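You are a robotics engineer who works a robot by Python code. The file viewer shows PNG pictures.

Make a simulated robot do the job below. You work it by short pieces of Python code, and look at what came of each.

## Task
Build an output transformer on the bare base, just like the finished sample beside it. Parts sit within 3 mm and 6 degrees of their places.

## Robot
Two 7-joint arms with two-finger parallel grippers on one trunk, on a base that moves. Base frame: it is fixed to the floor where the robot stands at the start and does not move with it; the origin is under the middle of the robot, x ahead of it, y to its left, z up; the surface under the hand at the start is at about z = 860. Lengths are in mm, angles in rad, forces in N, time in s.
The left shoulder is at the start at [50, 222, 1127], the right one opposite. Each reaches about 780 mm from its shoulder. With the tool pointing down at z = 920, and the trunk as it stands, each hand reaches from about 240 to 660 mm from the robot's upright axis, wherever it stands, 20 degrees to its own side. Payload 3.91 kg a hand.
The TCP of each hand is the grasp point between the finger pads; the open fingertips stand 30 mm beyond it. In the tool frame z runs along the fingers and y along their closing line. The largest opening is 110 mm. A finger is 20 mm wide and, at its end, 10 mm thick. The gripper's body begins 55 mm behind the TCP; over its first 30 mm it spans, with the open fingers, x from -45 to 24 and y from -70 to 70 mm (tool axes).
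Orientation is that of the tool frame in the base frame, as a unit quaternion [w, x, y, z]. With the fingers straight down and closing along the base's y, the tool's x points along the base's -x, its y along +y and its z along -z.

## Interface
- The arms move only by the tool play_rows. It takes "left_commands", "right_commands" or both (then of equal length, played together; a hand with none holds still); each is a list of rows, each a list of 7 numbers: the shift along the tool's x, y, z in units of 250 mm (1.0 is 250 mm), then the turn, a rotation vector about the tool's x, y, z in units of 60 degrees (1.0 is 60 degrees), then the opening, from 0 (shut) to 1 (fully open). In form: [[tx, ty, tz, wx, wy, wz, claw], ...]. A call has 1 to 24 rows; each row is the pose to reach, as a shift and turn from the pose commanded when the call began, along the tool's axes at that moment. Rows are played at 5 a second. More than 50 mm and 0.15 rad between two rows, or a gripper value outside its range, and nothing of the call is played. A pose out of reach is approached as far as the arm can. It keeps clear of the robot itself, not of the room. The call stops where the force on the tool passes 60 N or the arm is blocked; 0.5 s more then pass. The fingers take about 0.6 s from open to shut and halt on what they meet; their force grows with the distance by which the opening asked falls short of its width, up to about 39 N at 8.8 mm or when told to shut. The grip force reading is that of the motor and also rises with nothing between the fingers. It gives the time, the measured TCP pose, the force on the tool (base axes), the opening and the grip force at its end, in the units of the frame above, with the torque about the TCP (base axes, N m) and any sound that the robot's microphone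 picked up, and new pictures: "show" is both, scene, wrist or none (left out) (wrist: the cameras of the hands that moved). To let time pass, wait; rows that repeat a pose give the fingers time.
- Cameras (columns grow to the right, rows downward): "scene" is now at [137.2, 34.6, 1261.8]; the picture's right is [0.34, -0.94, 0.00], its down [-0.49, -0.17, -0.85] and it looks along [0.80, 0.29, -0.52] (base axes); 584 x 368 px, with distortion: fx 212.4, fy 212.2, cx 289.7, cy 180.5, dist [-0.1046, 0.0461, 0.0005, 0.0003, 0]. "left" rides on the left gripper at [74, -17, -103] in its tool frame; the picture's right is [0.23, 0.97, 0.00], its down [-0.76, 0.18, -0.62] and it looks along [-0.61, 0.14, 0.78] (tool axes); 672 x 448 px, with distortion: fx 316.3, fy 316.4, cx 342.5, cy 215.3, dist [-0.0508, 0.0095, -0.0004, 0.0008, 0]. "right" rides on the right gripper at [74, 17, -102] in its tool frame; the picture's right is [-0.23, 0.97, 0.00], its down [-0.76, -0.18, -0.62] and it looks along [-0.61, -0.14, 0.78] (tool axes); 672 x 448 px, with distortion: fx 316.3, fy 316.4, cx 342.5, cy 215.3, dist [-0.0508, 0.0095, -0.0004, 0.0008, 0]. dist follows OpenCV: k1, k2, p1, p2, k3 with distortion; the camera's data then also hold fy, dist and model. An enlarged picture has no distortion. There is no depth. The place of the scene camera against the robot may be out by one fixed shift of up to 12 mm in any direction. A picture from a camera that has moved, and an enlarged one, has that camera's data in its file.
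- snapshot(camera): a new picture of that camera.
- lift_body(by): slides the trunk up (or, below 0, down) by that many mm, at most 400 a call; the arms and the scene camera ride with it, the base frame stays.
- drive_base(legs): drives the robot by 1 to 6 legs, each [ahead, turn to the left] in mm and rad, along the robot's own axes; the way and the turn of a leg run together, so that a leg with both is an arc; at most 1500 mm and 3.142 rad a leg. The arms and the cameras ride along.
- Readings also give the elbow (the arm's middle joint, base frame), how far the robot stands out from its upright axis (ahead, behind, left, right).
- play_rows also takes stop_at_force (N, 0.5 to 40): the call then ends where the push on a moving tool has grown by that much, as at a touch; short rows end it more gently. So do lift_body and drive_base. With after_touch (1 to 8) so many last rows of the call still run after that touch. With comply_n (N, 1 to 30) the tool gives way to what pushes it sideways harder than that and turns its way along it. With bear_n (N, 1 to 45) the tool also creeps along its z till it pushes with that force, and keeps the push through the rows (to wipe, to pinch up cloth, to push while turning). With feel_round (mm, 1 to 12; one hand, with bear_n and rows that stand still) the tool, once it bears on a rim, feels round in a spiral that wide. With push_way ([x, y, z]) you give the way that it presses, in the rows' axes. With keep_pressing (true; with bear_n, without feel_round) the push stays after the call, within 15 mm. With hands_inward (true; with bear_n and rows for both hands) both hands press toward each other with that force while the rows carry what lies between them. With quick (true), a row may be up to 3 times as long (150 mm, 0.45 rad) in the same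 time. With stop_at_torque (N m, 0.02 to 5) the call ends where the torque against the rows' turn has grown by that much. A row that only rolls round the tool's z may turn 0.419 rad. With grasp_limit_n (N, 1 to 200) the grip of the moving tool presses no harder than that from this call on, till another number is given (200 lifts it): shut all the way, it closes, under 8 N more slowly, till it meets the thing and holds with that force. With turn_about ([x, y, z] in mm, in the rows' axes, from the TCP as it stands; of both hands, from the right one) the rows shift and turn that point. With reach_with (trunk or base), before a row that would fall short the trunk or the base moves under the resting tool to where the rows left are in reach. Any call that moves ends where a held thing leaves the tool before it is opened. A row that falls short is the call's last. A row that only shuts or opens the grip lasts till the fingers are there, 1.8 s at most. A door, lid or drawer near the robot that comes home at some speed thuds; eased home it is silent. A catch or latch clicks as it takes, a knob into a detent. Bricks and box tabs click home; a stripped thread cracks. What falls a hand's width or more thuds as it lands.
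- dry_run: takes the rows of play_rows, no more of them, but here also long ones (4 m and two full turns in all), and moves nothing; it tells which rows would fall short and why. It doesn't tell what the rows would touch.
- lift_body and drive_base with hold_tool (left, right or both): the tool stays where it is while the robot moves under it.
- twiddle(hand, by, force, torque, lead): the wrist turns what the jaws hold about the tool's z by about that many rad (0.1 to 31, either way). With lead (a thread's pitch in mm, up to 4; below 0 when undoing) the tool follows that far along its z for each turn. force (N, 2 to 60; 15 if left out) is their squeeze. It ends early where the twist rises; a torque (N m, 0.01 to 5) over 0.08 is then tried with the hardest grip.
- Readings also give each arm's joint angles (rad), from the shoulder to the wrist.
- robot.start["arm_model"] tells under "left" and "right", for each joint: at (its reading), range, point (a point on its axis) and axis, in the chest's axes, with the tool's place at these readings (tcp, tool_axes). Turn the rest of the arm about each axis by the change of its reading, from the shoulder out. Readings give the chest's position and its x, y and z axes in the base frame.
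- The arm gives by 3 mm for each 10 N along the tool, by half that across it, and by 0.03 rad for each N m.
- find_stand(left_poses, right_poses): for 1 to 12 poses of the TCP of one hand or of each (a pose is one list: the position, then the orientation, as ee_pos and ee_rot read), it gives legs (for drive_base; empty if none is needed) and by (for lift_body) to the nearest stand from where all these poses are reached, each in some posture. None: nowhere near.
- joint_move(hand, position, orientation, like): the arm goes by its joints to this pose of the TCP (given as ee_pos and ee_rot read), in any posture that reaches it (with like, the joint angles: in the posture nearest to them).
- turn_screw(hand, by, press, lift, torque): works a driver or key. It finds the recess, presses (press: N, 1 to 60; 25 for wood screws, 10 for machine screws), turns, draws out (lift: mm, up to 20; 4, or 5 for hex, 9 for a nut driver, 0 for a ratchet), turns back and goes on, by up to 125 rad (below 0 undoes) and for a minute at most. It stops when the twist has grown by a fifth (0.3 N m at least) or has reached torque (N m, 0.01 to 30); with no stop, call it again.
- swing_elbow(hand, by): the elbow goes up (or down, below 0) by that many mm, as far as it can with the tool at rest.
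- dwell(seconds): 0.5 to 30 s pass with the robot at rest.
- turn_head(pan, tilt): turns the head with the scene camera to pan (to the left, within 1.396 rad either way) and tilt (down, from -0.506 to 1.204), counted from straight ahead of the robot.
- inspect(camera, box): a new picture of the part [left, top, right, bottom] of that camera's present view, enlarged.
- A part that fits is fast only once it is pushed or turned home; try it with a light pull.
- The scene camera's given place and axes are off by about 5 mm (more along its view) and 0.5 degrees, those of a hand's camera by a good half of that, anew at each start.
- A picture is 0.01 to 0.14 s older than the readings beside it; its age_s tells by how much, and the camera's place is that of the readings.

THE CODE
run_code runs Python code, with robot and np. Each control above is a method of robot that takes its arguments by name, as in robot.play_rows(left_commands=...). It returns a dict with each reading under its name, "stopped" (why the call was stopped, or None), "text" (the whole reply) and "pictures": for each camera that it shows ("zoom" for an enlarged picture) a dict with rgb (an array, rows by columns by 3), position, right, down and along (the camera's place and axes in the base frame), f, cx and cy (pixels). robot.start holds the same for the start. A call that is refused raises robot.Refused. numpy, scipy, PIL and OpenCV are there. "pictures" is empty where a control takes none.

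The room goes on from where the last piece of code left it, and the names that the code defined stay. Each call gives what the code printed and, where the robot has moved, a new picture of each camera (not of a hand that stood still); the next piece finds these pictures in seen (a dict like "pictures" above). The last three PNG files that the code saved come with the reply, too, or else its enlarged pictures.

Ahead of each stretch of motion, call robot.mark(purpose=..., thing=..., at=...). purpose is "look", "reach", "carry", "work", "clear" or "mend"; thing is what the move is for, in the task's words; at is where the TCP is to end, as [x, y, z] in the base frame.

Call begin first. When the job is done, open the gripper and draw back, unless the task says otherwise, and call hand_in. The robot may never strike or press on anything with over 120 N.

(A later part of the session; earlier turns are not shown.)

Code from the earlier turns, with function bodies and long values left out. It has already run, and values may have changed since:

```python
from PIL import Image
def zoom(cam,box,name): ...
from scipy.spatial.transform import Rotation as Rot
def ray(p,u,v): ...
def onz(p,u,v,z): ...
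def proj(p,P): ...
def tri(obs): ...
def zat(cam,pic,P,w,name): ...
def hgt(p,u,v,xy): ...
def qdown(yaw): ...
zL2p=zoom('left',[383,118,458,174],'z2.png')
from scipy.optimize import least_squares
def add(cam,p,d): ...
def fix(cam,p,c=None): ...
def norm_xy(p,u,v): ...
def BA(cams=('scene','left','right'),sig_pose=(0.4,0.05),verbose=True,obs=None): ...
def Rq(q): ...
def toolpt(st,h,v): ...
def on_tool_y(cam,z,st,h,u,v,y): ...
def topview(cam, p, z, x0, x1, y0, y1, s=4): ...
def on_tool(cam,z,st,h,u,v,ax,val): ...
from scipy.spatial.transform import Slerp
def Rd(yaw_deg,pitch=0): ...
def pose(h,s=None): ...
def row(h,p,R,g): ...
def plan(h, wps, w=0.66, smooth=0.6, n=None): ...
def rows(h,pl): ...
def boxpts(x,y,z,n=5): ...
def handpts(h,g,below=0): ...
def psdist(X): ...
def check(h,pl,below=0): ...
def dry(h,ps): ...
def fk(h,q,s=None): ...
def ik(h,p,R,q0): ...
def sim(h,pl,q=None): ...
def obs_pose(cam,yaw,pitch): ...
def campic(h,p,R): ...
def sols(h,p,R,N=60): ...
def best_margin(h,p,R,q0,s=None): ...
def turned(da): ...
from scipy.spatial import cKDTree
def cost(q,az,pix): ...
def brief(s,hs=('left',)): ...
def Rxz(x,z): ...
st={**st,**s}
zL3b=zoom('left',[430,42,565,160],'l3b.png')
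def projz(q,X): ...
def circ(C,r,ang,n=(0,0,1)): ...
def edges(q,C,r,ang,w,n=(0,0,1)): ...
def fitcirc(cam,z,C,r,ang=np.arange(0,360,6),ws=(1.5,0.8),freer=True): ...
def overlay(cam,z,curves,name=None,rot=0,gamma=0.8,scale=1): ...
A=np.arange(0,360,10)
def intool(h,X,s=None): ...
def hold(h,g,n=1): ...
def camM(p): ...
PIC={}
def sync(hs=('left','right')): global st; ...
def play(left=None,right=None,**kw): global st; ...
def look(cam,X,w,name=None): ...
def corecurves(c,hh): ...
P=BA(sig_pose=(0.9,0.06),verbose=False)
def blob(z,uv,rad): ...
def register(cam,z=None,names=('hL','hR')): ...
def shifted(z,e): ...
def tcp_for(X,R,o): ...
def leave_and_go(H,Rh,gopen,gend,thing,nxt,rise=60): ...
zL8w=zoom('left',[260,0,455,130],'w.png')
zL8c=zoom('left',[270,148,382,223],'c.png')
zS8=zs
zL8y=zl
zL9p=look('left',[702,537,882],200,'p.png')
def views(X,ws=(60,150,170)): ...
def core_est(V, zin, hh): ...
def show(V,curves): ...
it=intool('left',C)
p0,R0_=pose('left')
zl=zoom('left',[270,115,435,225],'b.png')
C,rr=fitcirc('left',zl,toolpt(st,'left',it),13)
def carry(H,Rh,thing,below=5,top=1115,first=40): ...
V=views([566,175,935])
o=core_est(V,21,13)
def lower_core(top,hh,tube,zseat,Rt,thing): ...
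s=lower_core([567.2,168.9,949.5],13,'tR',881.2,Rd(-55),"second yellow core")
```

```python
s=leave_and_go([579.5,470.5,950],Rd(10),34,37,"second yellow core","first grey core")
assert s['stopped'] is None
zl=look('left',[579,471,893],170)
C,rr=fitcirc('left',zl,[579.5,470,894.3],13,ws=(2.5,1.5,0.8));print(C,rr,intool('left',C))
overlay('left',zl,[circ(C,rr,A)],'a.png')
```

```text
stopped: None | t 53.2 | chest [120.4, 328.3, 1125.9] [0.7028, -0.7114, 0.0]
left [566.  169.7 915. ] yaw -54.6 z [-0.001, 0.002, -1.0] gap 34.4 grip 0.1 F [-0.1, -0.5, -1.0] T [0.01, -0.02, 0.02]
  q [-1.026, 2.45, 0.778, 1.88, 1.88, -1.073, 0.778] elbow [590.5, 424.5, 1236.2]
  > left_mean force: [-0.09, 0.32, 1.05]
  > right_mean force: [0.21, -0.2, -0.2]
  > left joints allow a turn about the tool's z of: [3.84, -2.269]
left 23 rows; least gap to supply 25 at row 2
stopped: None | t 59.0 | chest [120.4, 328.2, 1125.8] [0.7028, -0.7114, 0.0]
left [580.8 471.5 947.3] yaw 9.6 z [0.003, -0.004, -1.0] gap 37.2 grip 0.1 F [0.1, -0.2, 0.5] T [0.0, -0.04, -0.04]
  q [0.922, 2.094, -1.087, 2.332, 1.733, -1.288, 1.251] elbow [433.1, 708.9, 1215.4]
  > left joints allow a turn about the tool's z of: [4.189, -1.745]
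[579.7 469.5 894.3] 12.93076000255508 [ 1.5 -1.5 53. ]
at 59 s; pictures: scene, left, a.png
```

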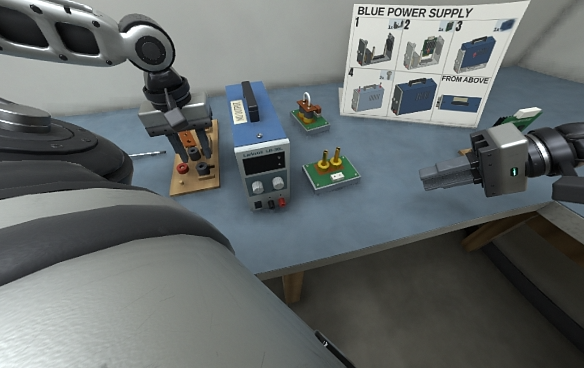

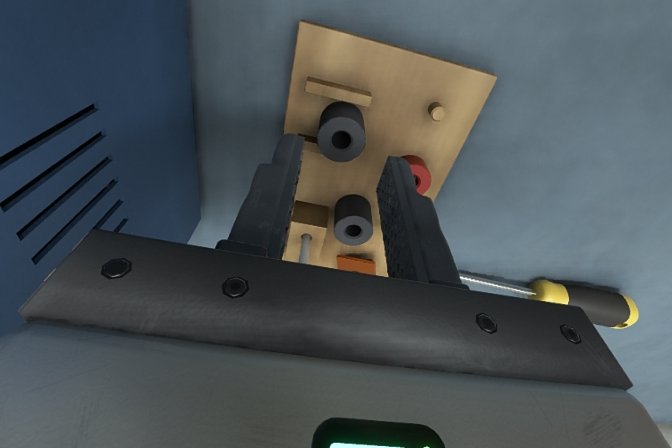

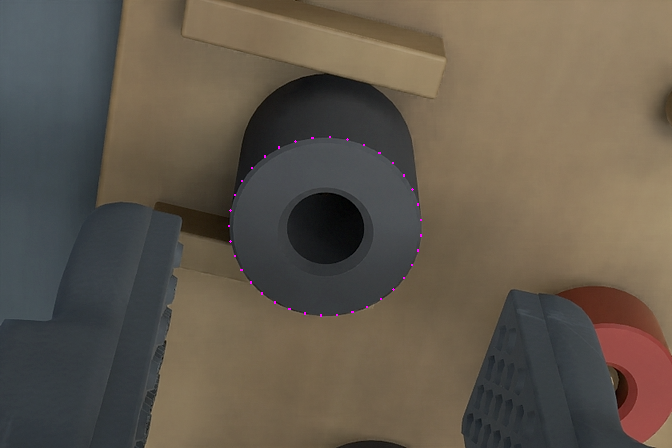

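```python
def grab_core(C,ztcp,Rt,g,thing):
    tgt=np.array([C[0],C[1],ztcp])-Rt.apply([0,-0.7,0])
    robot.mark(purpose="reach",thing=thing,at=tgt.tolist())
    s=play(left=plan('left',[(tgt+[0,0,20],Rt,g,60),(tgt,Rt,g,40)],smooth=0.4))
    zl=zoom('left',[265,125,430,235],'a.png')
    C,rr=fitcirc('left',zl,C,13,ws=(2.5,1.5,.8));it=intool('left',C);print(C,rr,it)
    assert abs(it[0])<3 and abs(it[1]+.7)<3 and s['stopped'] is None
    s=play(left=hold('left',0,3))
    zl=zoom('left',[265,125,430,235],'a.png')
    C,rr=fitcirc('left',zl,C,13,ws=(2.5,1.5,.8));it=intool('left',C);print(C,rr,it)
    overlay('left',zl,[circ(C,rr,A)],'a.png');return it
it=grab_core(C,909.5,Rd(10),37,"first grey core")
```

```text
stopped: None | t 60.6 | chest [120.4, 328.3, 1125.8] [0.7028, -0.7114, 0.0]
left [578.8 469.3 910.7] yaw 10.1 z [0.003, -0.004, -1.0] gap 37.2 grip 0.0 F [0.3, -0.2, -0.3] T [-0.03, 0.0, 0.01]
  q [0.867, 2.049, -1.185, 2.334, 1.621, -1.175, 1.304] elbow [446.9, 702.2, 1210.5]
  > left joints allow a turn about the tool's z of: [4.189, -1.571]
[579.6 469.  894.3] 12.965576489317103 [-0.7 -0.3 16.4]
stopped: None | t 62.0 | chest [120.4, 328.2, 1125.8] [0.7028, -0.7114, 0.0]
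left [579.2 468.7 910.8] yaw 10.4 z [-0.002, 0.002, -1.0] gap 23.4 grip 23.3 F [1.1, 0.2, 0.5] T [-0.03, -0.01, -0.01]
  q [0.864, 2.042, -1.178, 2.33, 1.621, -1.185, 1.314] elbow [445.2, 705.4, 1207.4]
  > left_mean force: [0.04, -0.09, 0.28]
  > right_mean force: [-0.12, 0.04, 0.01]
  > left joints allow a turn about the tool's z of: [4.189, -1.571]
[579.5 468.1 894.3] 13.00042559322679 [-0.3 -0.7 16.5]
at 62 s; pictures: scene, left, a.png
```

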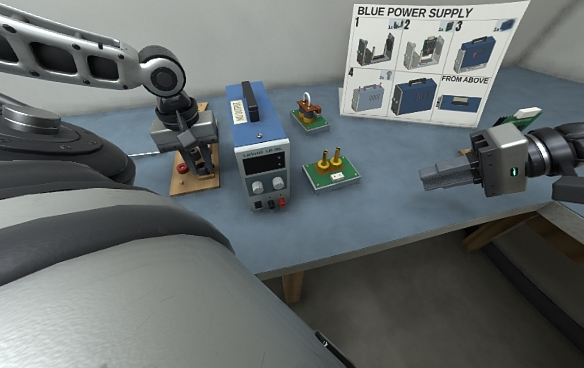

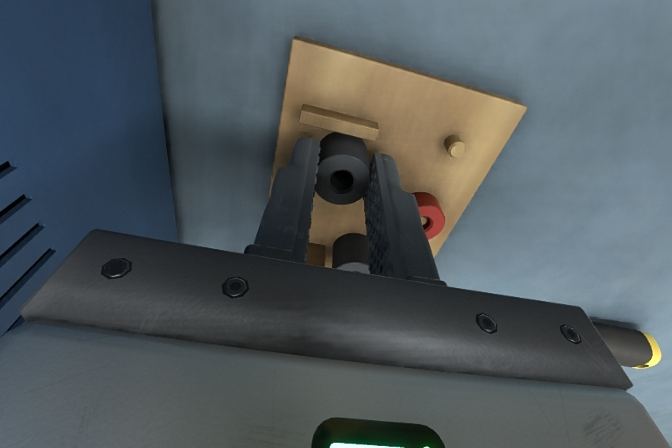

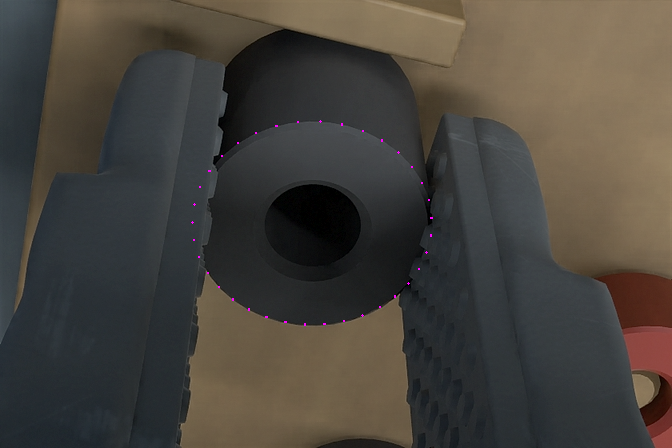

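```python
s=carry([559.5,198,981],Rd(-27),"first grey core",below=12,top=1122,first=25)
assert s['stopped'] is None
def core_now(it,X):
    V=views(X);e=V['left']['position']-PIC['left']['position']
    C,rr=fitcirc('left',V['left'],toolpt(st,'left',it)+e,13,ws=(1.5,.8));print('core',C.round(2).tolist(),rr,intool('left',C-e));return V,C
V,C=core_now(it,[561,195,945]);show(V,corecurves(C-[0,0,25.2],25.2))
```

```text
left 21 rows; least gap to supply 29 at row 1
stopped: None | t 66.5 | chest [121.0, 329.9, 1127.4] [0.7028, -0.7114, -0.0001]
left [560.1 198.4 980.8] yaw -27.2 z [0.001, -0.001, -1.0] gap 23.4 grip 23.2 F [0.3, 0.1, -0.8] T [-0.04, -0.01, 0.02]
  q [-0.759, 2.396, 0.695, 1.986, 2.026, -1.145, 1.199] elbow [568.5, 469.0, 1281.2]
  > left joints allow a turn about the tool's z of: [4.189, -1.92]
scene shift [[-0.39, -0.1, -0.3], [-0.29, -0.12, -0.21]]
right shift [[-0.32, 0.55, 0.44], [-0.21, 0.62, 0.63]]
left shift [[-0.52, 0.13, -0.13], [-0.5, 0.13, -0.14]]
core [559.57, 197.68, 964.18] 13.04143494309182 [-0.4 -0.7 16.5]
at 67 s; pictures: scene, left, a.png, b.png, c.png
```

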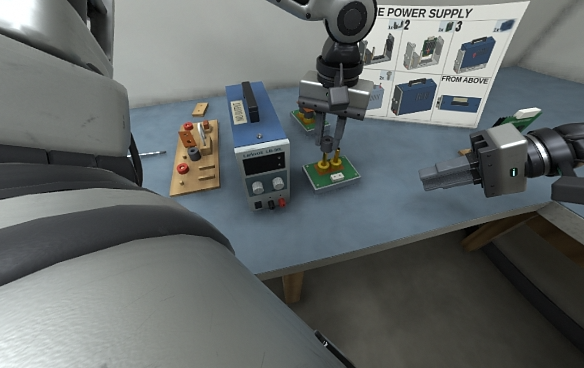

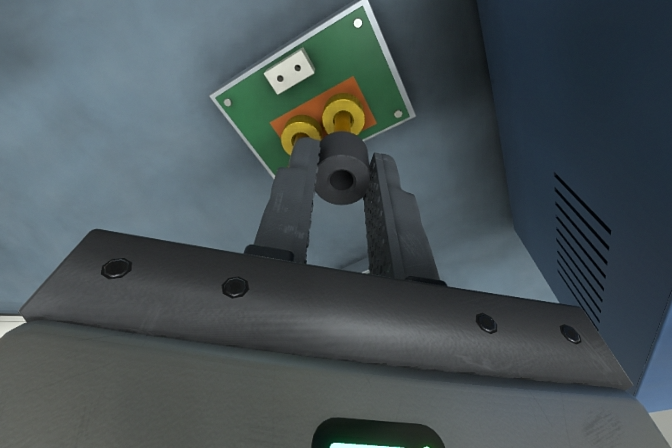

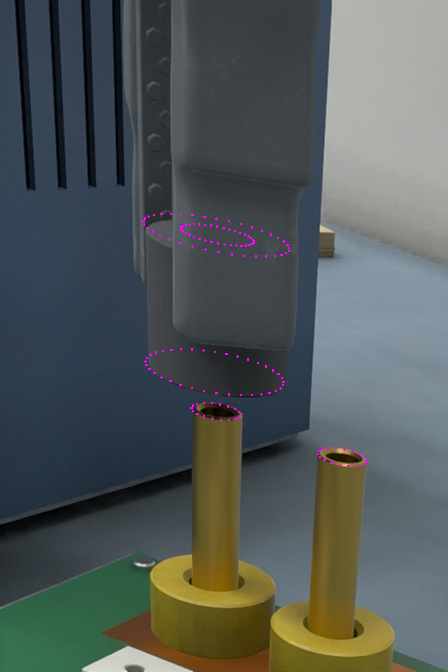

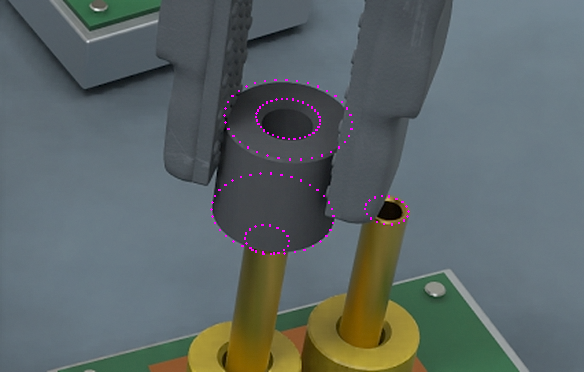

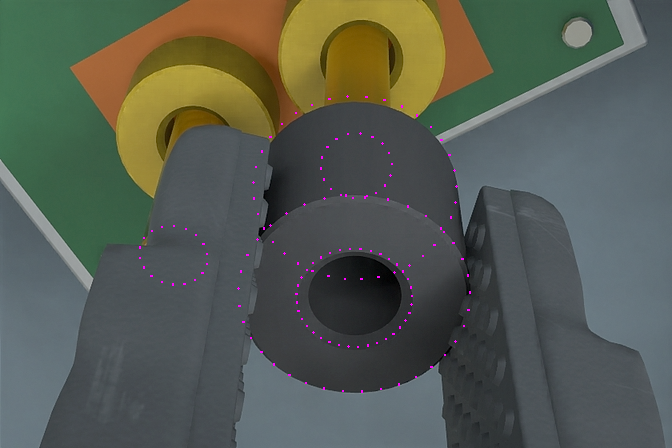

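```python
s=lower_core(C+[0.3,-0.1,-0.3],25.2,'tL',894.1,Rd(-27),"first grey core")
```

```text
[-0.2 -0.8 42.1] [560.1 198.6 975.2] [560.1 198.6 935.5]
stopped: None | t 69.9 | chest [120.8, 330.0, 1127.5] [0.7028, -0.7114, 0.0002]
left [557.9 199.4 937.4] yaw -26.8 z [0.001, -0.0, -1.0] gap 23.4 grip 23.6 F [-0.2, -0.9, 3.6] T [0.06, 0.04, -0.01]
  q [-0.85, 2.419, 0.646, 1.998, 1.941, -1.033, 1.248] elbow [576.9, 451.7, 1268.5]
  > left joints allow a turn about the tool's z of: [4.189, -1.745]
at 70 s; pictures: scene, left, b.png, a.png
```

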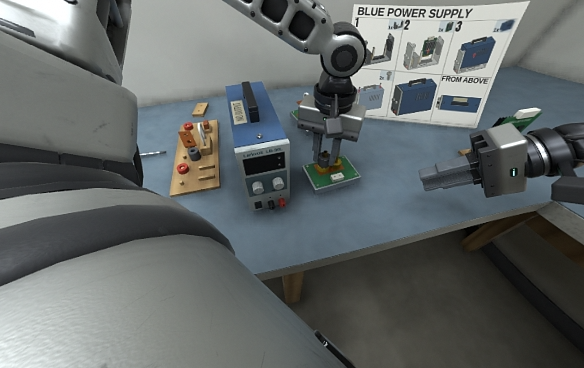

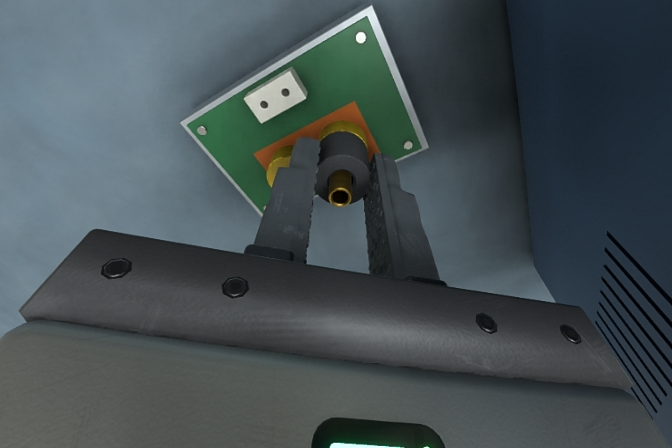

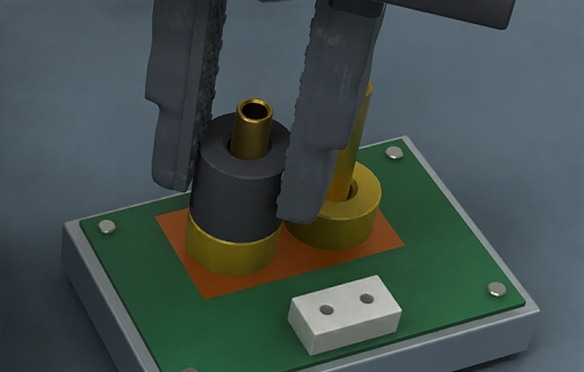

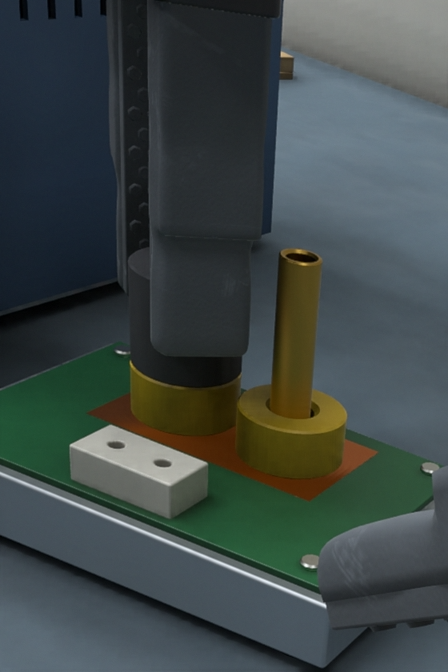

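```python
dry('left',[([560,198,1112],Rd(-27),34),([630,503,1112],Rd(-75),34),([635,503,910],Rd(-75),34)])
s=leave_and_go([635.5,503,950],Rd(-75),34,37,"first grey core","second grey core",rise=45)
assert s['stopped'] is None
zl=look('left',[635,503,893],170)
C,rr=fitcirc('left',zl,[635.5,503,894.3],13,ws=(2.5,1.5,0.8));print(C,rr,intool('left',C))
overlay('left',zl,[circ(C,rr,A)],'a.png')
zL11=look('left',[695,520,890],260,'b.png');zL11w=look('left',[667,479,910],170,'c.png');zL11g=zl;C11=C.copy()
```

```text
every row is in reach
stopped: None | t 70.5 | chest [120.9, 329.9, 1127.4] [0.7028, -0.7114, 0.0]
left [559.9 199.1 935.4] yaw -26.8 z [0.001, -0.001, -1.0] gap 34.5 grip 0.1 F [-0.3, -0.1, -0.7] T [-0.02, 0.02, 0.01]
  q [-0.852, 2.421, 0.646, 1.998, 1.939, -1.031, 1.25] elbow [579.1, 447.6, 1268.9]
  > left_mean force: [0.4, 0.26, 1.63]
  > right_mean force: [-0.1, 0.44, 0.38]
  > left joints allow a turn about the tool's z of: [4.189, -1.745]
left 21 rows; least gap to supply 29 at row 1
stopped: None | t 75.8 | chest [121.2, 328.8, 1126.2] [0.7028, -0.7114, 0.0]
left [634.4 501.8 949.9] yaw -75.1 z [0.0, 0.002, -1.0] gap 37.2 grip 0.1 F [-1.4, 0.7, -0.3] T [-0.02, 0.01, -0.01]
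  q [0.892, 2.066, -1.086, 2.103, 1.772, -1.311, -0.431] elbow [443.5, 704.1, 1212.3]
  > left joints allow a turn about the tool's z of: [2.443, -3.491]
[635.8 502.8 894.3] 12.886361138024073 [ 0.5  1.6 55.6]
at 76 s; pictures: scene, left, a.png, b.png, c.png
```

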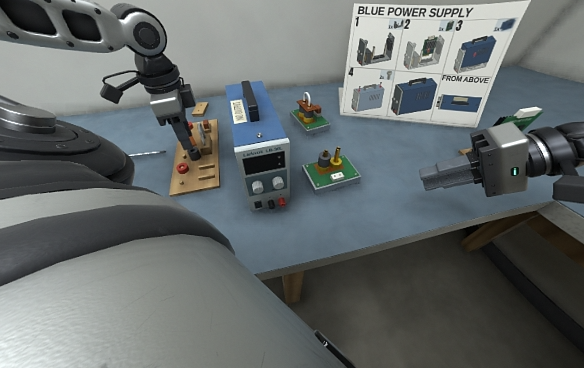

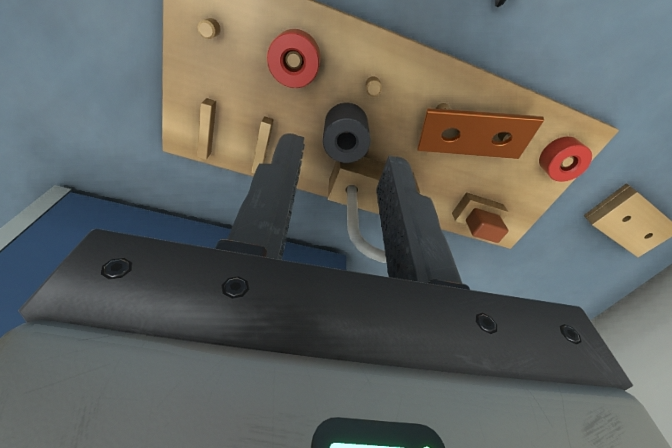

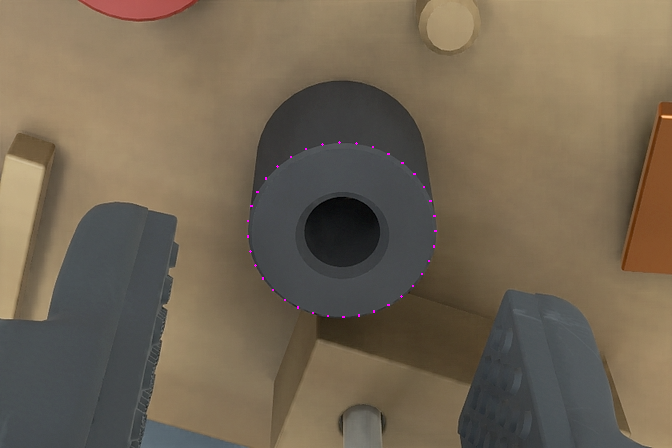

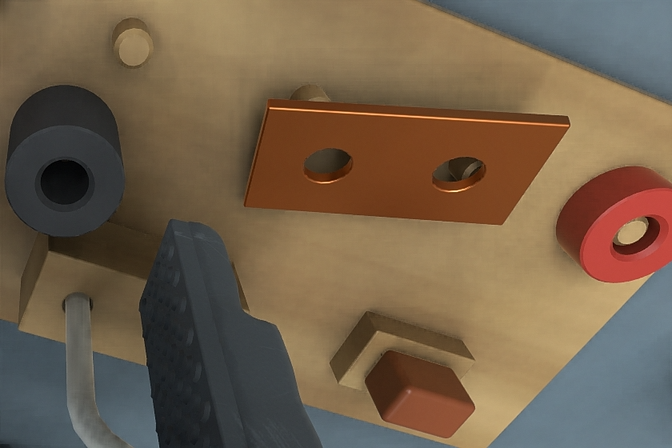

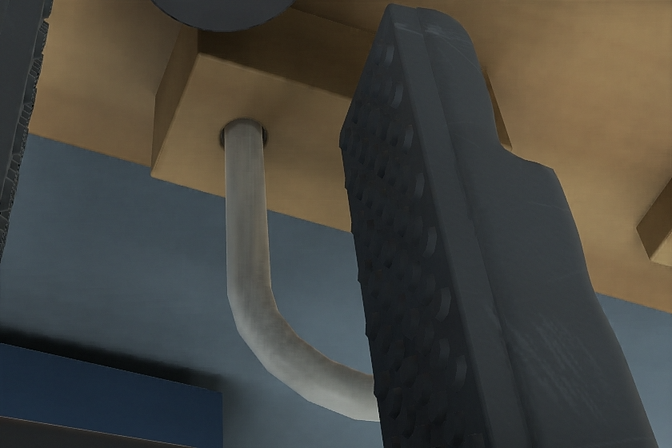

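```python
def onplane(q,u,v,X,n):
    o,d=ray(q,u,v);return o+d*((np.array(X)-o)@n)/(d@n)
nb=np.array([-np.sin(np.radians(9)),np.cos(np.radians(9)),0])
ap=onplane(fix('left',zL11w),378,421,P['wh1'],nb);print('wire top',ap,tri([(fix('left',zL8y),327,166),(fix('scene',zS8),287,123)]))
assert ap[2]<957
it=grab_core(C,909.5,Rd(-75),37,"second grey core")
zL12=look('left',[700,535,885],200,'b.png')
```

```text
wire top [669.6 479.4 948. ] (array([682.5, 480.9, 940.3]), [1.04, 1.04])
stopped: None | t 77.5 | chest [121.2, 328.7, 1126.2] [0.7028, -0.7114, 0.0]
left [635.4 504.3 911.1] yaw -75.2 z [-0.002, 0.002, -1.0] gap 37.2 grip 0.2 F [-0.1, 0.1, 0.0] T [0.0, -0.02, -0.02]
  q [0.852, 2.021, -1.185, 2.091, 1.696, -1.19, -0.414] elbow [454.8, 702.6, 1205.3]
  > left joints allow a turn about the tool's z of: [2.443, -3.491]
[634.9 503.4 894.3] 13.073759431879854 [-0.8 -0.7 16.8]
stopped: None | t 78.7 | chest [121.2, 328.8, 1126.2] [0.7028, -0.7114, 0.0]
left [635.3 504.7 910.1] yaw -75.2 z [0.001, -0.004, -1.0] gap 23.4 grip 23.2 F [0.1, 0.2, 0.6] T [-0.03, 0.01, -0.02]
  q [0.853, 2.025, -1.189, 2.089, 1.702, -1.183, -0.421] elbow [453.5, 702.1, 1207.2]
  > left_mean force: [-0.22, 0.13, 0.2]
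  > right_mean force: [0.25, 0.0, 0.01]
  > left joints allow a turn about the tool's z of: [2.443, -3.491]
[634.7 504.  894.3] 12.93489240368824 [-0.4 -0.7 15.8]
at 79 s; pictures: scene, left, a.png, b.png
```

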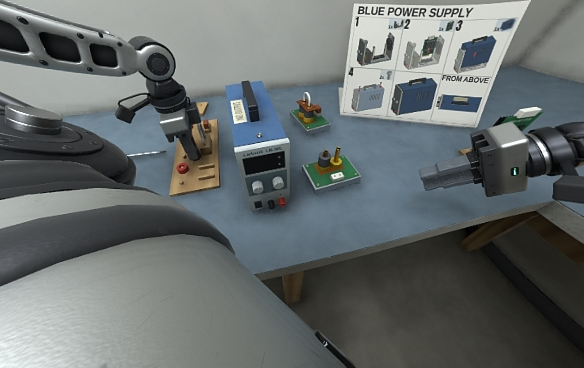

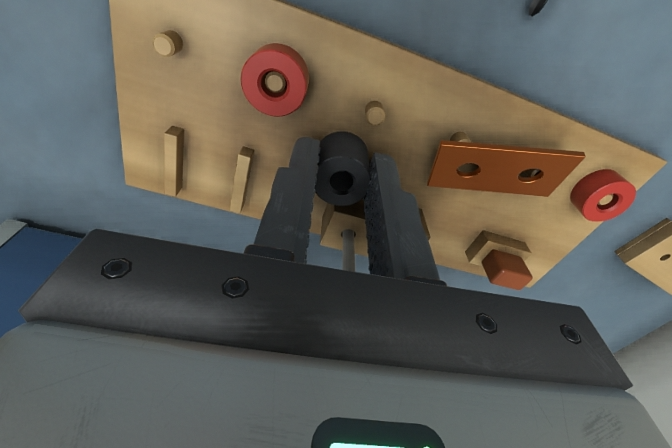

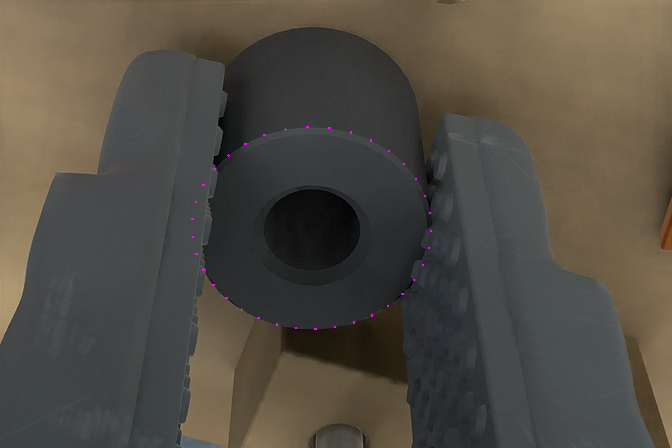

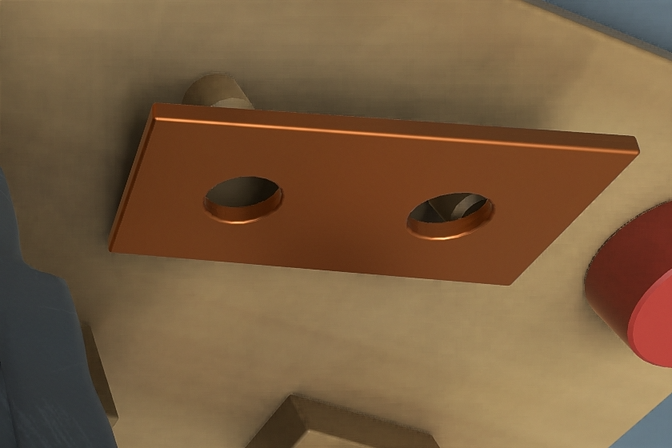

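```python
s=carry([567.0,170.5,981],Rd(-62),"second grey core",below=12,top=1122,first=30)
assert s['stopped'] is None
it[2]=16.4
V,C=core_now(it,[566,175,945]);show(V,corecurves(C-[0,0,25.2],25.2))
```

```text
left 23 rows; least gap to supply 30 at row 13
stopped: None | t 83.5 | chest [121.0, 329.7, 1126.0] [0.7028, -0.7114, -0.0001]
left [571.1 171.2 980.3] yaw -61.8 z [-0.001, 0.0, -1.0] gap 23.4 grip 23.2 F [-0.2, 0.3, -1.6] T [-0.01, 0.02, 0.01]
  q [-0.89, 2.428, 0.826, 1.861, 2.004, -1.213, 0.588] elbow [578.9, 445.7, 1262.4]
  > left joints allow a turn about the tool's z of: [3.665, -2.443]
scene shift [[-0.33, -0.13, -0.24], [-0.25, -0.21, -0.14]]
right shift [[-0.31, 0.54, 0.44], [-0.19, 0.6, 0.62]]
left shift [[-0.22, -1.97, 0.46], [-0.26, -1.92, 0.56]]
core [570.59, 168.3, 964.44] 12.967470289042451 [-0.7 -0.7 16.4]
at 84 s; pictures: scene, left, a.png, b.png, c.png
```

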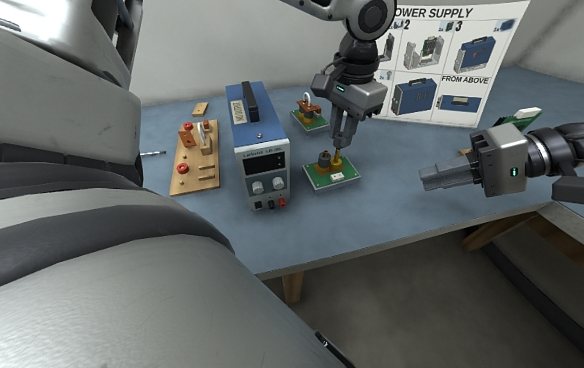

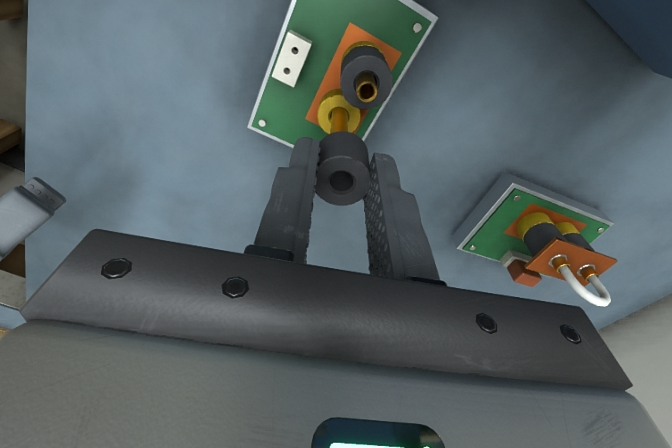

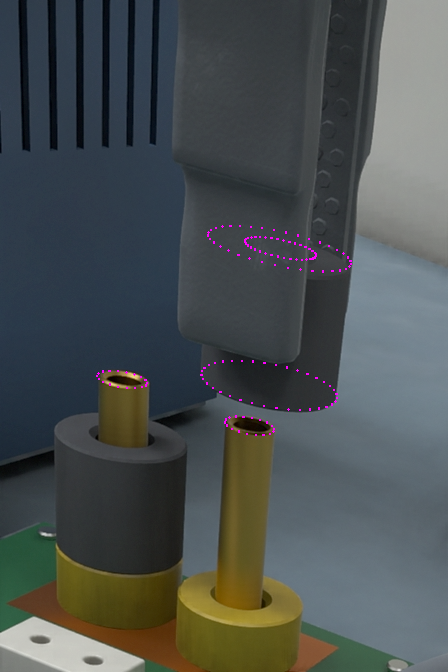

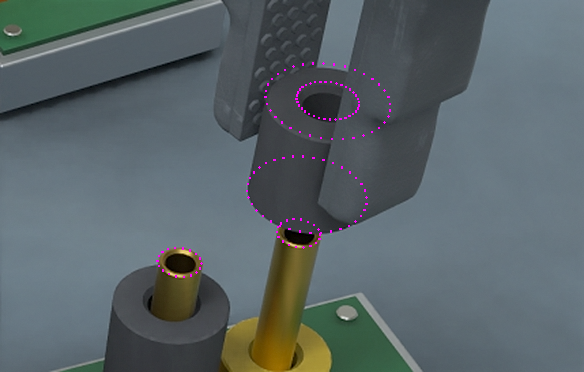

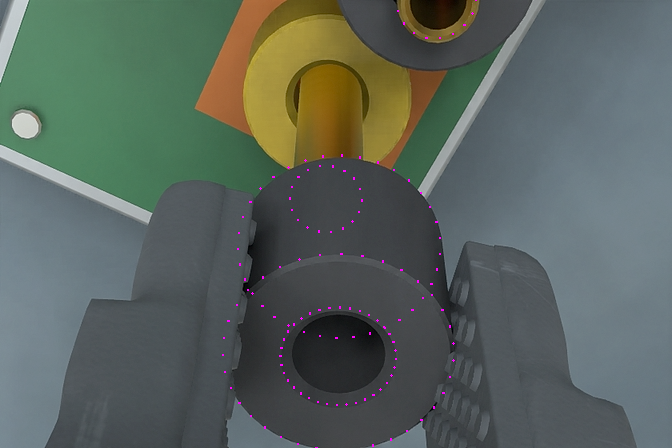

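```python
zLs=zoom('left',[465,205,630,315],'c.png')
s=lower_core(C+[0,0,-0.3],25.2,'tR',894.1,Rd(-62),"second grey core")
```

```text
[-2.3 -1.8 41.4] [567.6 172.5 974.5] [567.6 172.5 934.8]
stopped: None | t 86.9 | chest [120.7, 329.9, 1126.1] [0.7028, -0.7114, 0.0003]
left [566.3 171.  936. ] yaw -61.8 z [0.001, -0.0, -1.0] gap 23.4 grip 23.5 F [-0.1, 0.6, 2.7] T [-0.01, 0.01, -0.01]
  q [-0.967, 2.445, 0.778, 1.887, 1.925, -1.103, 0.635] elbow [583.9, 431.7, 1251.2]
  > left joints allow a turn about the tool's z of: [3.665, -2.443]
at 87 s; pictures: scene, left, c.png, b.png, a.png
```

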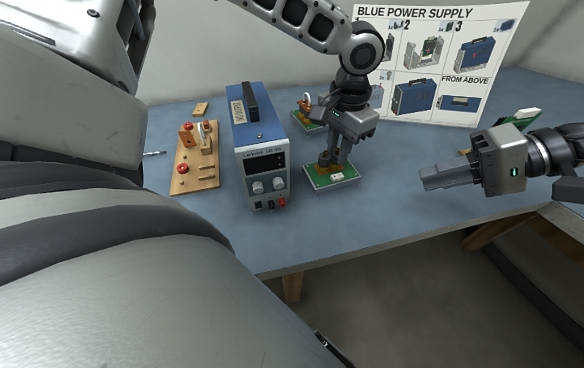

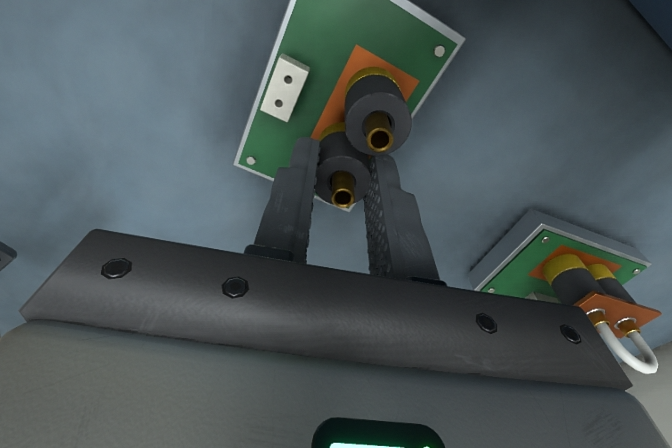

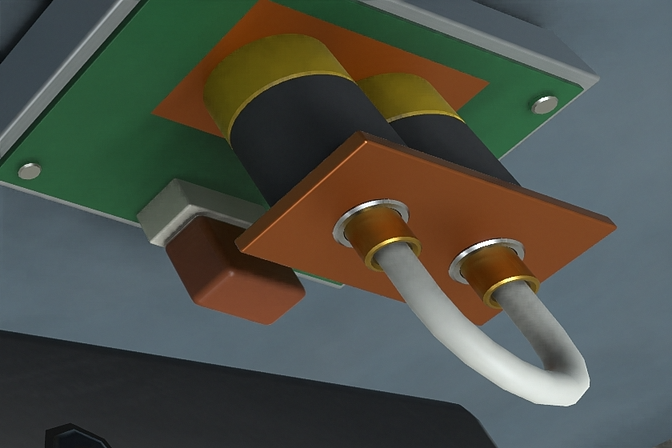

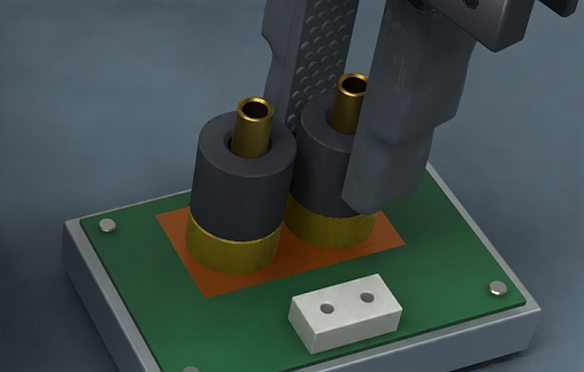

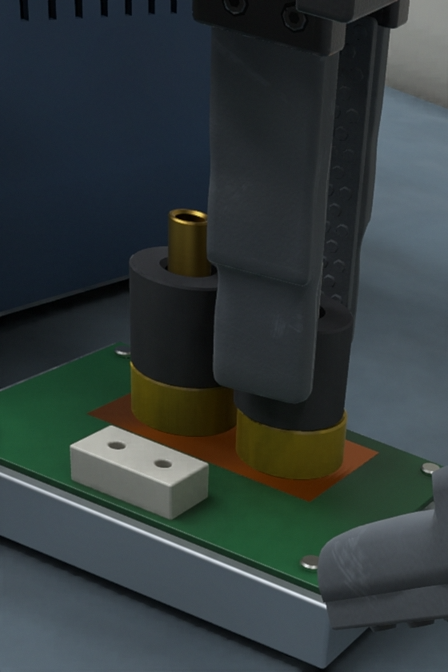

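```python
P_base={k:P[k].copy() for k in ('tL','tR','hL','hR','cFL','cFR','cBL','sFL','sFR','sBL','sBR')}
PV=[('left',zL2p,[(104,153),(258,35),(543,314),(380,410)]),('left',zL3b,[(221,124),(309,33),(477,163),(379,243)]),('left',zL9p,[(224,12),(491,20),(414,430),None]),
    ('left',zL11,[(246,207),(268,110),(570,126),(502,225)]),('left',zL12,[(111,251),(154,118),(641,154),(511,286)]),('scene',zS8,[(268,337),(146,340),(82,204),(200,201)])]
def pcorn(c,R,L,W): return c+R.apply([[-L/2,-W/2,0],[-L/2,W/2,0],[L/2,W/2,0],[L/2,-W/2,0]])
def f(x):
    X=pcorn(x[:3],Rot.from_rotvec(x[3:6]),x[6],x[7]);out=[]
    for i,(cam,z,uv) in enumerate(PV):
        q=fix(cam,z);e=x[8+3*i:11+3*i];out+=list(e/0.9)
        for j,a in enumerate(uv):
            if a: o,d=ray(q,*a);v=X[j]-o-e;out+=list((v-d*(v@d))/0.2)
    return np.array(out)
sol=least_squares(f,np.r_[702,538,882,0.3,-0.1,0.45,60,30,np.zeros(3*len(PV))]).x
pc,pR,pL,pW=sol[:3],Rot.from_rotvec(sol[3:6]),sol[6],sol[7]
print(pc,pR.as_euler('ZYX',degrees=True),pL,pW,np.abs(f(sol)).max());print(pcorn(pc,pR,pL,pW));print(sol[8:].reshape(-1,3))
def seg(a,b,n=20): return np.linspace(a,b,n)
def platecurves(c,R,t=2.5,rh=5.5):
    X=pcorn(c,R,pL,pW);n=R.apply([0,0,1]);out=[]
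    for i in range(4): out+=[seg(X[i],X[(i+1)%4]),seg(X[i]-n*t,X[(i+1)%4]-n*t,8)]
    for sg in (-1,1): out.append(circ(c+R.apply([sg*14.55,0,0]),rh,A[::2],n))
    return out
overlay('left',shifted(zL12,sol[20:23]),platecurves(pc,pR),'a.png');overlay('left',shifted(zL9p,sol[14:17]),platecurves(pc,pR),'b.png')
print('pegs',onz(fix('left',zL12),213,105,868.7),'red',onz(fix('left',zL3b),448,305,882))
W=Image.new('RGB',(1344,448));W.paste(Image.fromarray(zL8c['rgb']),(0,0));W.paste(Image.fromarray(zL8w['rgb']),(672,0));W.save('c.png')
```

```text
[702.5 537.2 882.1] [27.7 -8.2 22.6] 61.286469384243226 31.83818913315483 2.3082957609281607
[[683.3 510.5 871.7]
 [668.1 535.7 883.8]
 [721.8 563.9 892.6]
 [737.  538.7 880.4]]
[[ 0.1 -0.7 -0.1]
 [ 0.6 -0.9  0.2]
 [-0.6  0.3 -0.1]
 [-0.8  1.3  0.3]
 [ 0.7 -0.5 -0.5]
 [ 0.   0.5  0.2]]
pegs [681.9 537.8 868.7] red [766.4 552.6 882. ]
at 87 s; pictures: a.png, b.png, c.png
```

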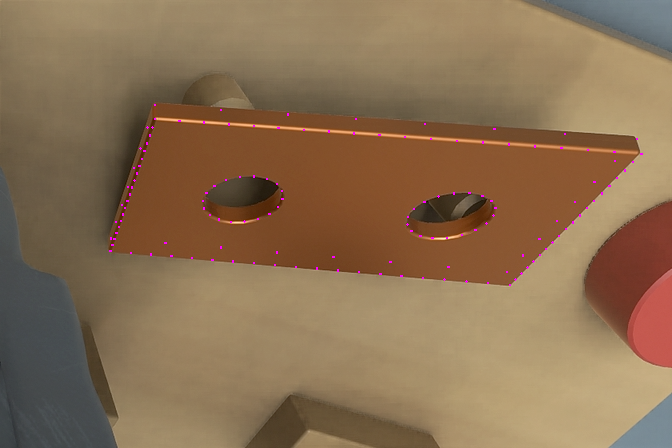

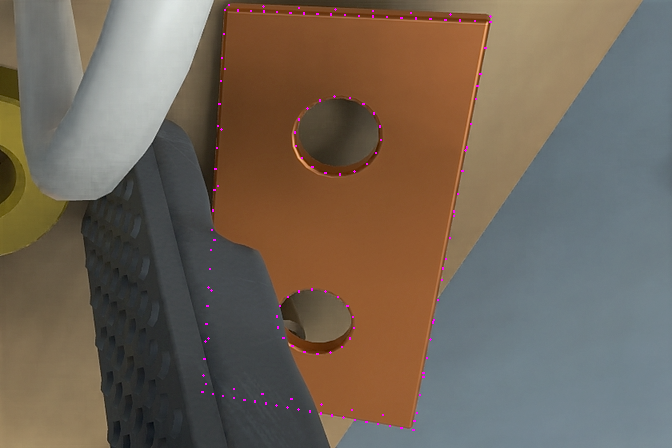

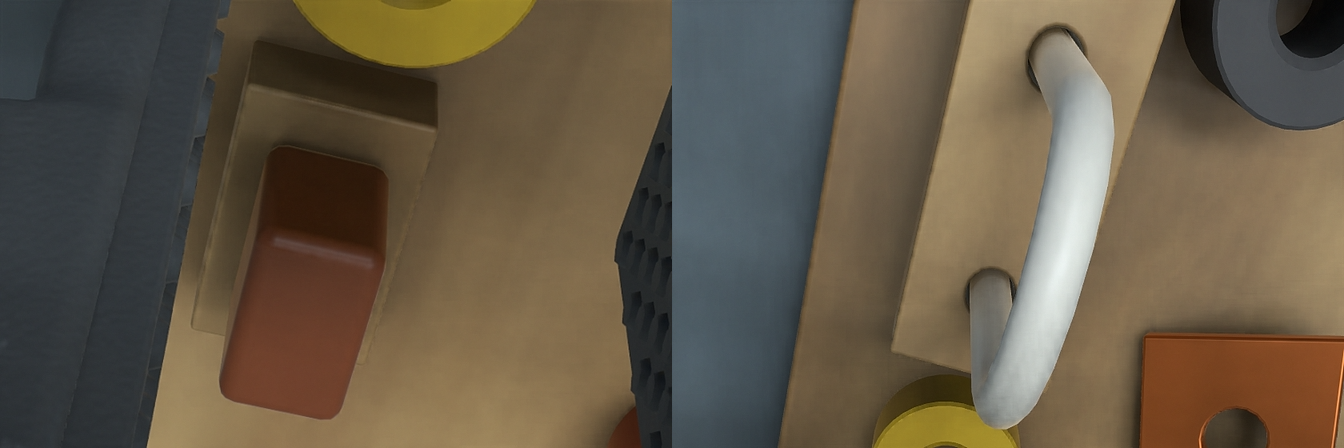

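```python
Rg=Rot.from_euler('ZYX',[27.7,-8.2,5],degrees=True)*Rd(-90)
print(Rg.as_matrix().T.round(3).tolist())
def fingers(g): return np.vstack([boxpts((-10,10),(sg*g/2,sg*(g/2+10.5)),(8,30),7) for sg in(-1,1)]+[boxpts((-11,11),(sg*g/2,sg*(g/2+14)),(-55,8),9) for sg in(-1,1)])
mid=pc+pR.apply([0,2.0,-1.25])
tt=np.radians(np.arange(0,181,10));wu=(P['wh2']-P['wh1']);wu[2]=0;wu/=np.linalg.norm(wu);wm=(P['wh1']+P['wh2'])/2
wirepts=np.vstack([wm+np.outer(14.55*np.cos(tt),wu)+np.outer(930.5-wm[2]+14.55*np.sin(tt),[0,0,1]),seg(P['wh1'],P['wh1']+[0,0,37]),seg(P['wh2'],P['wh2']+[0,0,37])])
for dep in (3,4,5):
    G=mid-Rg.apply([0,0,30-dep]);F=G+Rg.apply(fingers(69));B=G+Rg.apply(boxpts((-45,24),(-60,60),(-110,-55),15))
    lowF=F[F[:,2]<883]
    print(dep,G,'lowest',F[:,2].min().round(1),'red',(np.linalg.norm(lowF[:,:2]-[765.8,552.4],axis=1).min()-13).round(1),'wire',(cKDTree(wirepts).query(np.vstack([F,B]))[0].min()-3).round(1),'PS',round(psdist(G+Rg.apply(handpts('left',69)))))
G=mid-Rg.apply([0,0,26]);Hh=G-Rg.apply([0,0,28])
dry('left',[([566,171,1112],Rd(-62),34),([690,538,1112],Rg,69),(G,Rg,69)])
s=leave_and_go(Hh,Rg,34,69,"second grey core","end plate",rise=45)
assert s['stopped'] is None
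zl=look('left',pc,230);overlay('left',zl,platecurves(pc,pR),'a.png',scale=2);zL13=zl
zs=look('scene',pc+[0,0,15],60,'b.png')
```

```text
[[-0.474, 0.876, 0.086], [0.876, 0.46, 0.143], [0.085, 0.143, -0.986]]
3 [699.2 535.4 908.4] lowest 871.5 red 16.6 wire 5.1 PS 58
4 [699.3 535.6 907.4] lowest 870.5 red 10.0 wire 4.1 PS 59
5 [699.4 535.7 906.4] lowest 869.6 red 6.7 wire 3.1 PS 59
every row is in reach
stopped: None | t 87.5 | chest [120.9, 329.7, 1126.0] [0.7028, -0.7114, 0.0]
left [565.9 170.4 934.1] yaw -62.3 z [0.002, -0.001, -1.0] gap 34.3 grip 0.1 F [0.7, 0.0, 0.1] T [-0.01, 0.01, -0.01]
  q [-0.969, 2.445, 0.778, 1.888, 1.923, -1.101, 0.628] elbow [584.6, 433.7, 1249.7]
  > left_mean force: [0.57, -0.03, 1.12]
  > right_mean force: [-0.2, 0.2, 0.14]
  > left joints allow a turn about the tool's z of: [3.665, -2.443]
left 23 rows; least gap to supply 21 at row 1
stopped: None | t 92.8 | chest [120.9, 329.7, 1125.7] [0.7028, -0.7114, 0.0]
left [696.9 532.7 936.6] yaw -61.3 z [0.083, 0.143, -0.986] gap 68.5 grip 0.1 F [0.7, 0.2, -0.5] T [-0.01, -0.02, -0.02]
  q [0.688, 1.977, -0.976, 1.909, 1.63, -1.293, -0.237] elbow [472.2, 687.1, 1211.8]
  > left joints allow a turn about the tool's z of: [2.618, -3.142]
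at 93 s; pictures: scene, left, a.png, b.png
```

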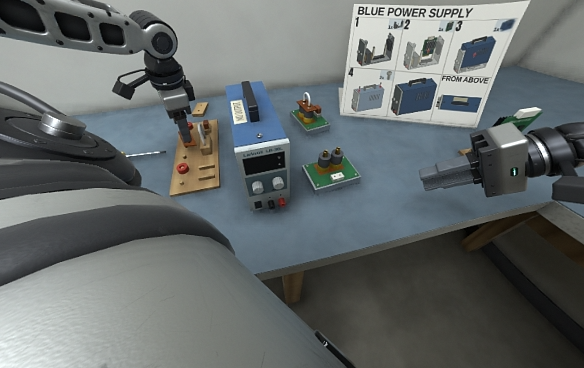

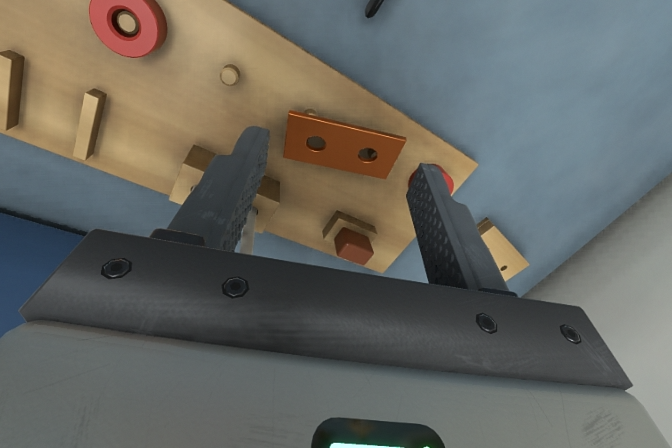

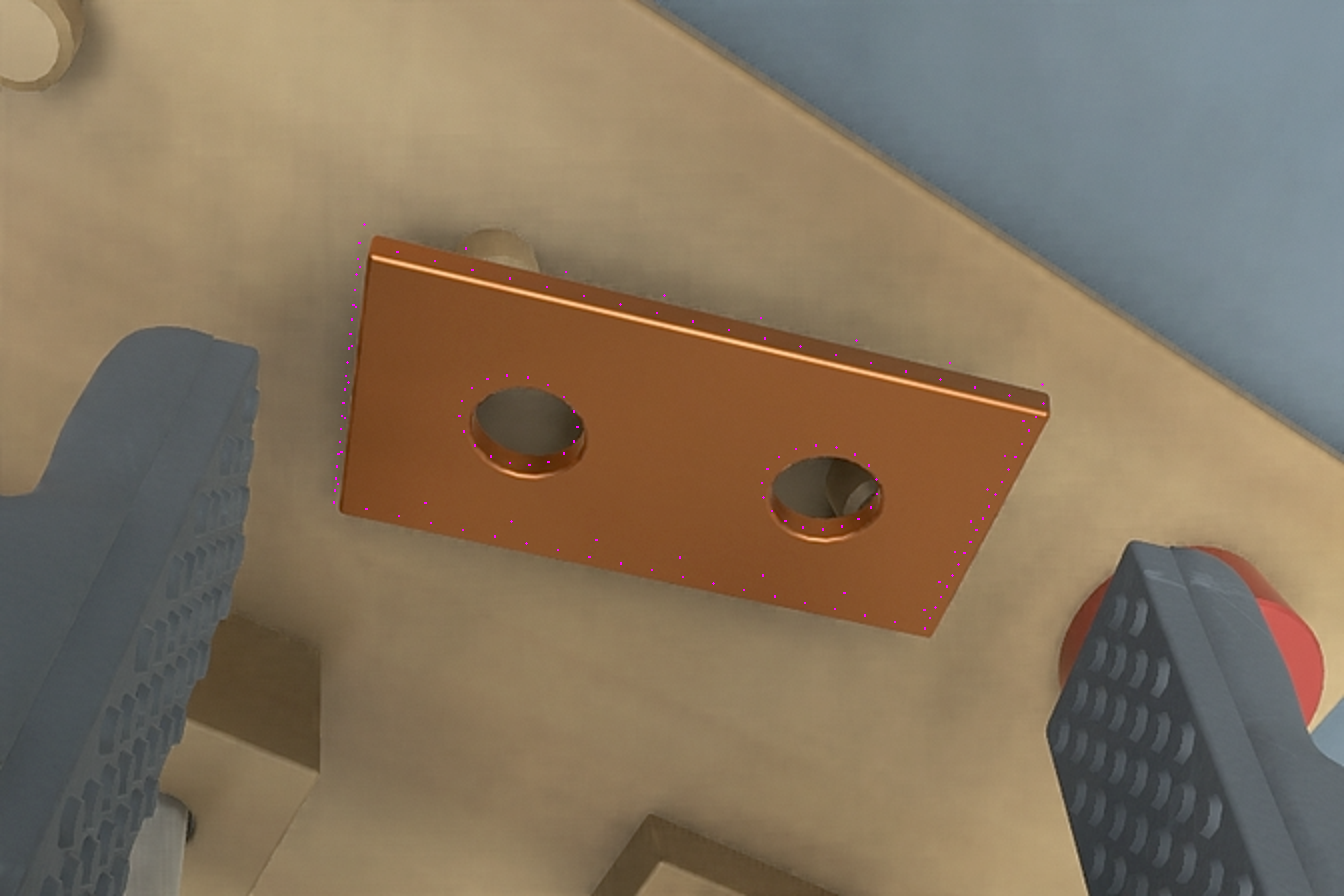

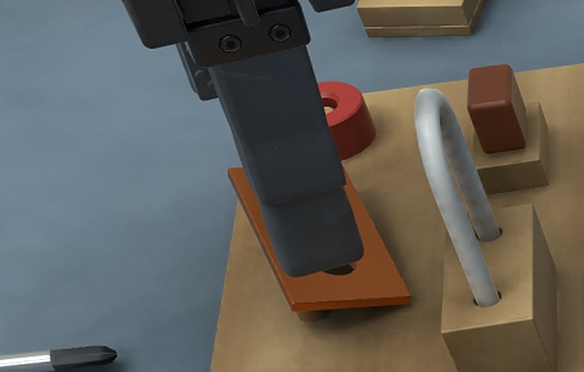

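```python
PM=np.array([[-pL/2,-pW/2,0],[-pL/2,pW/2,0],[pL/2,pW/2,0],[pL/2,-pW/2,0],[-14.55,0,0],[14.55,0,0]])
def rigidfit(M,obs,c0,R0_,sc=3,sr=5):
    def f(x):
        X=c0+x[:3]+(Rot.from_rotvec(x[3:6])*R0_).apply(M);out=list(x[:3]/sc)+list(np.degrees(x[3:])/sr)
        for cam,z,uv in obs:
            q=fix(cam,z)
            for j,a in enumerate(uv):
                if a is not None: o,d=ray(q,*a);v=X[j]-o;out+=list((v-d*(v@d))/0.2)
        return np.array(out)
    s=least_squares(f,np.zeros(6));print('fit resid mm',(np.abs(s.fun[6:]).max()*0.2).round(2));return c0+s.x[:3],Rot.from_rotvec(s.x[3:])*R0_
uv=np.array([(341,511),(371,257),(1050,416),(930,637),(528,432),(826,498)])/2-0.25
c1,R1=rigidfit(PM,[('left',zL13,uv)],pc,pR,sc=1.0,sr=1);print(c1-pc,R1.as_euler('ZYX',degrees=True))
G=c1+R1.apply([0,2.5,-1.25])-Rg.apply([0,-0.7,26.0]);print(G)
robot.mark(purpose="reach",thing="end plate",at=G.tolist())
s=play(left=plan('left',[(G-Rg.apply([0,0,14]),Rg,69,24),(G,Rg,69,20)],smooth=0.3),stop_at_force=4)
zl=look('left',pc,240);overlay('left',zl,platecurves(c1,R1),'a.png',scale=2);zL14=zl
zs=look('scene',pc+[0,0,5],60,'b.png')
```

```text
fit resid mm 0.1
[ 1.3 -0.3  0.1] [27.5 -7.9 22.9]
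[700.9 536.  907.8]
stopped: None | t 95.1 | chest [120.9, 329.8, 1125.7] [0.7028, -0.7114, 0.0]
left [699.9 536.2 907.5] yaw -61.7 z [0.083, 0.152, -0.985] gap 68.5 grip 0.2 F [0.5, 0.3, 0.2] T [0.01, -0.02, -0.02]
  q [0.656, 1.939, -1.031, 1.885, 1.581, -1.222, -0.232] elbow [482.0, 682.6, 1204.1]
  > left joints allow a turn about the tool's z of: [2.618, -3.142]
at 95 s; pictures: scene, left, a.png, b.png
```

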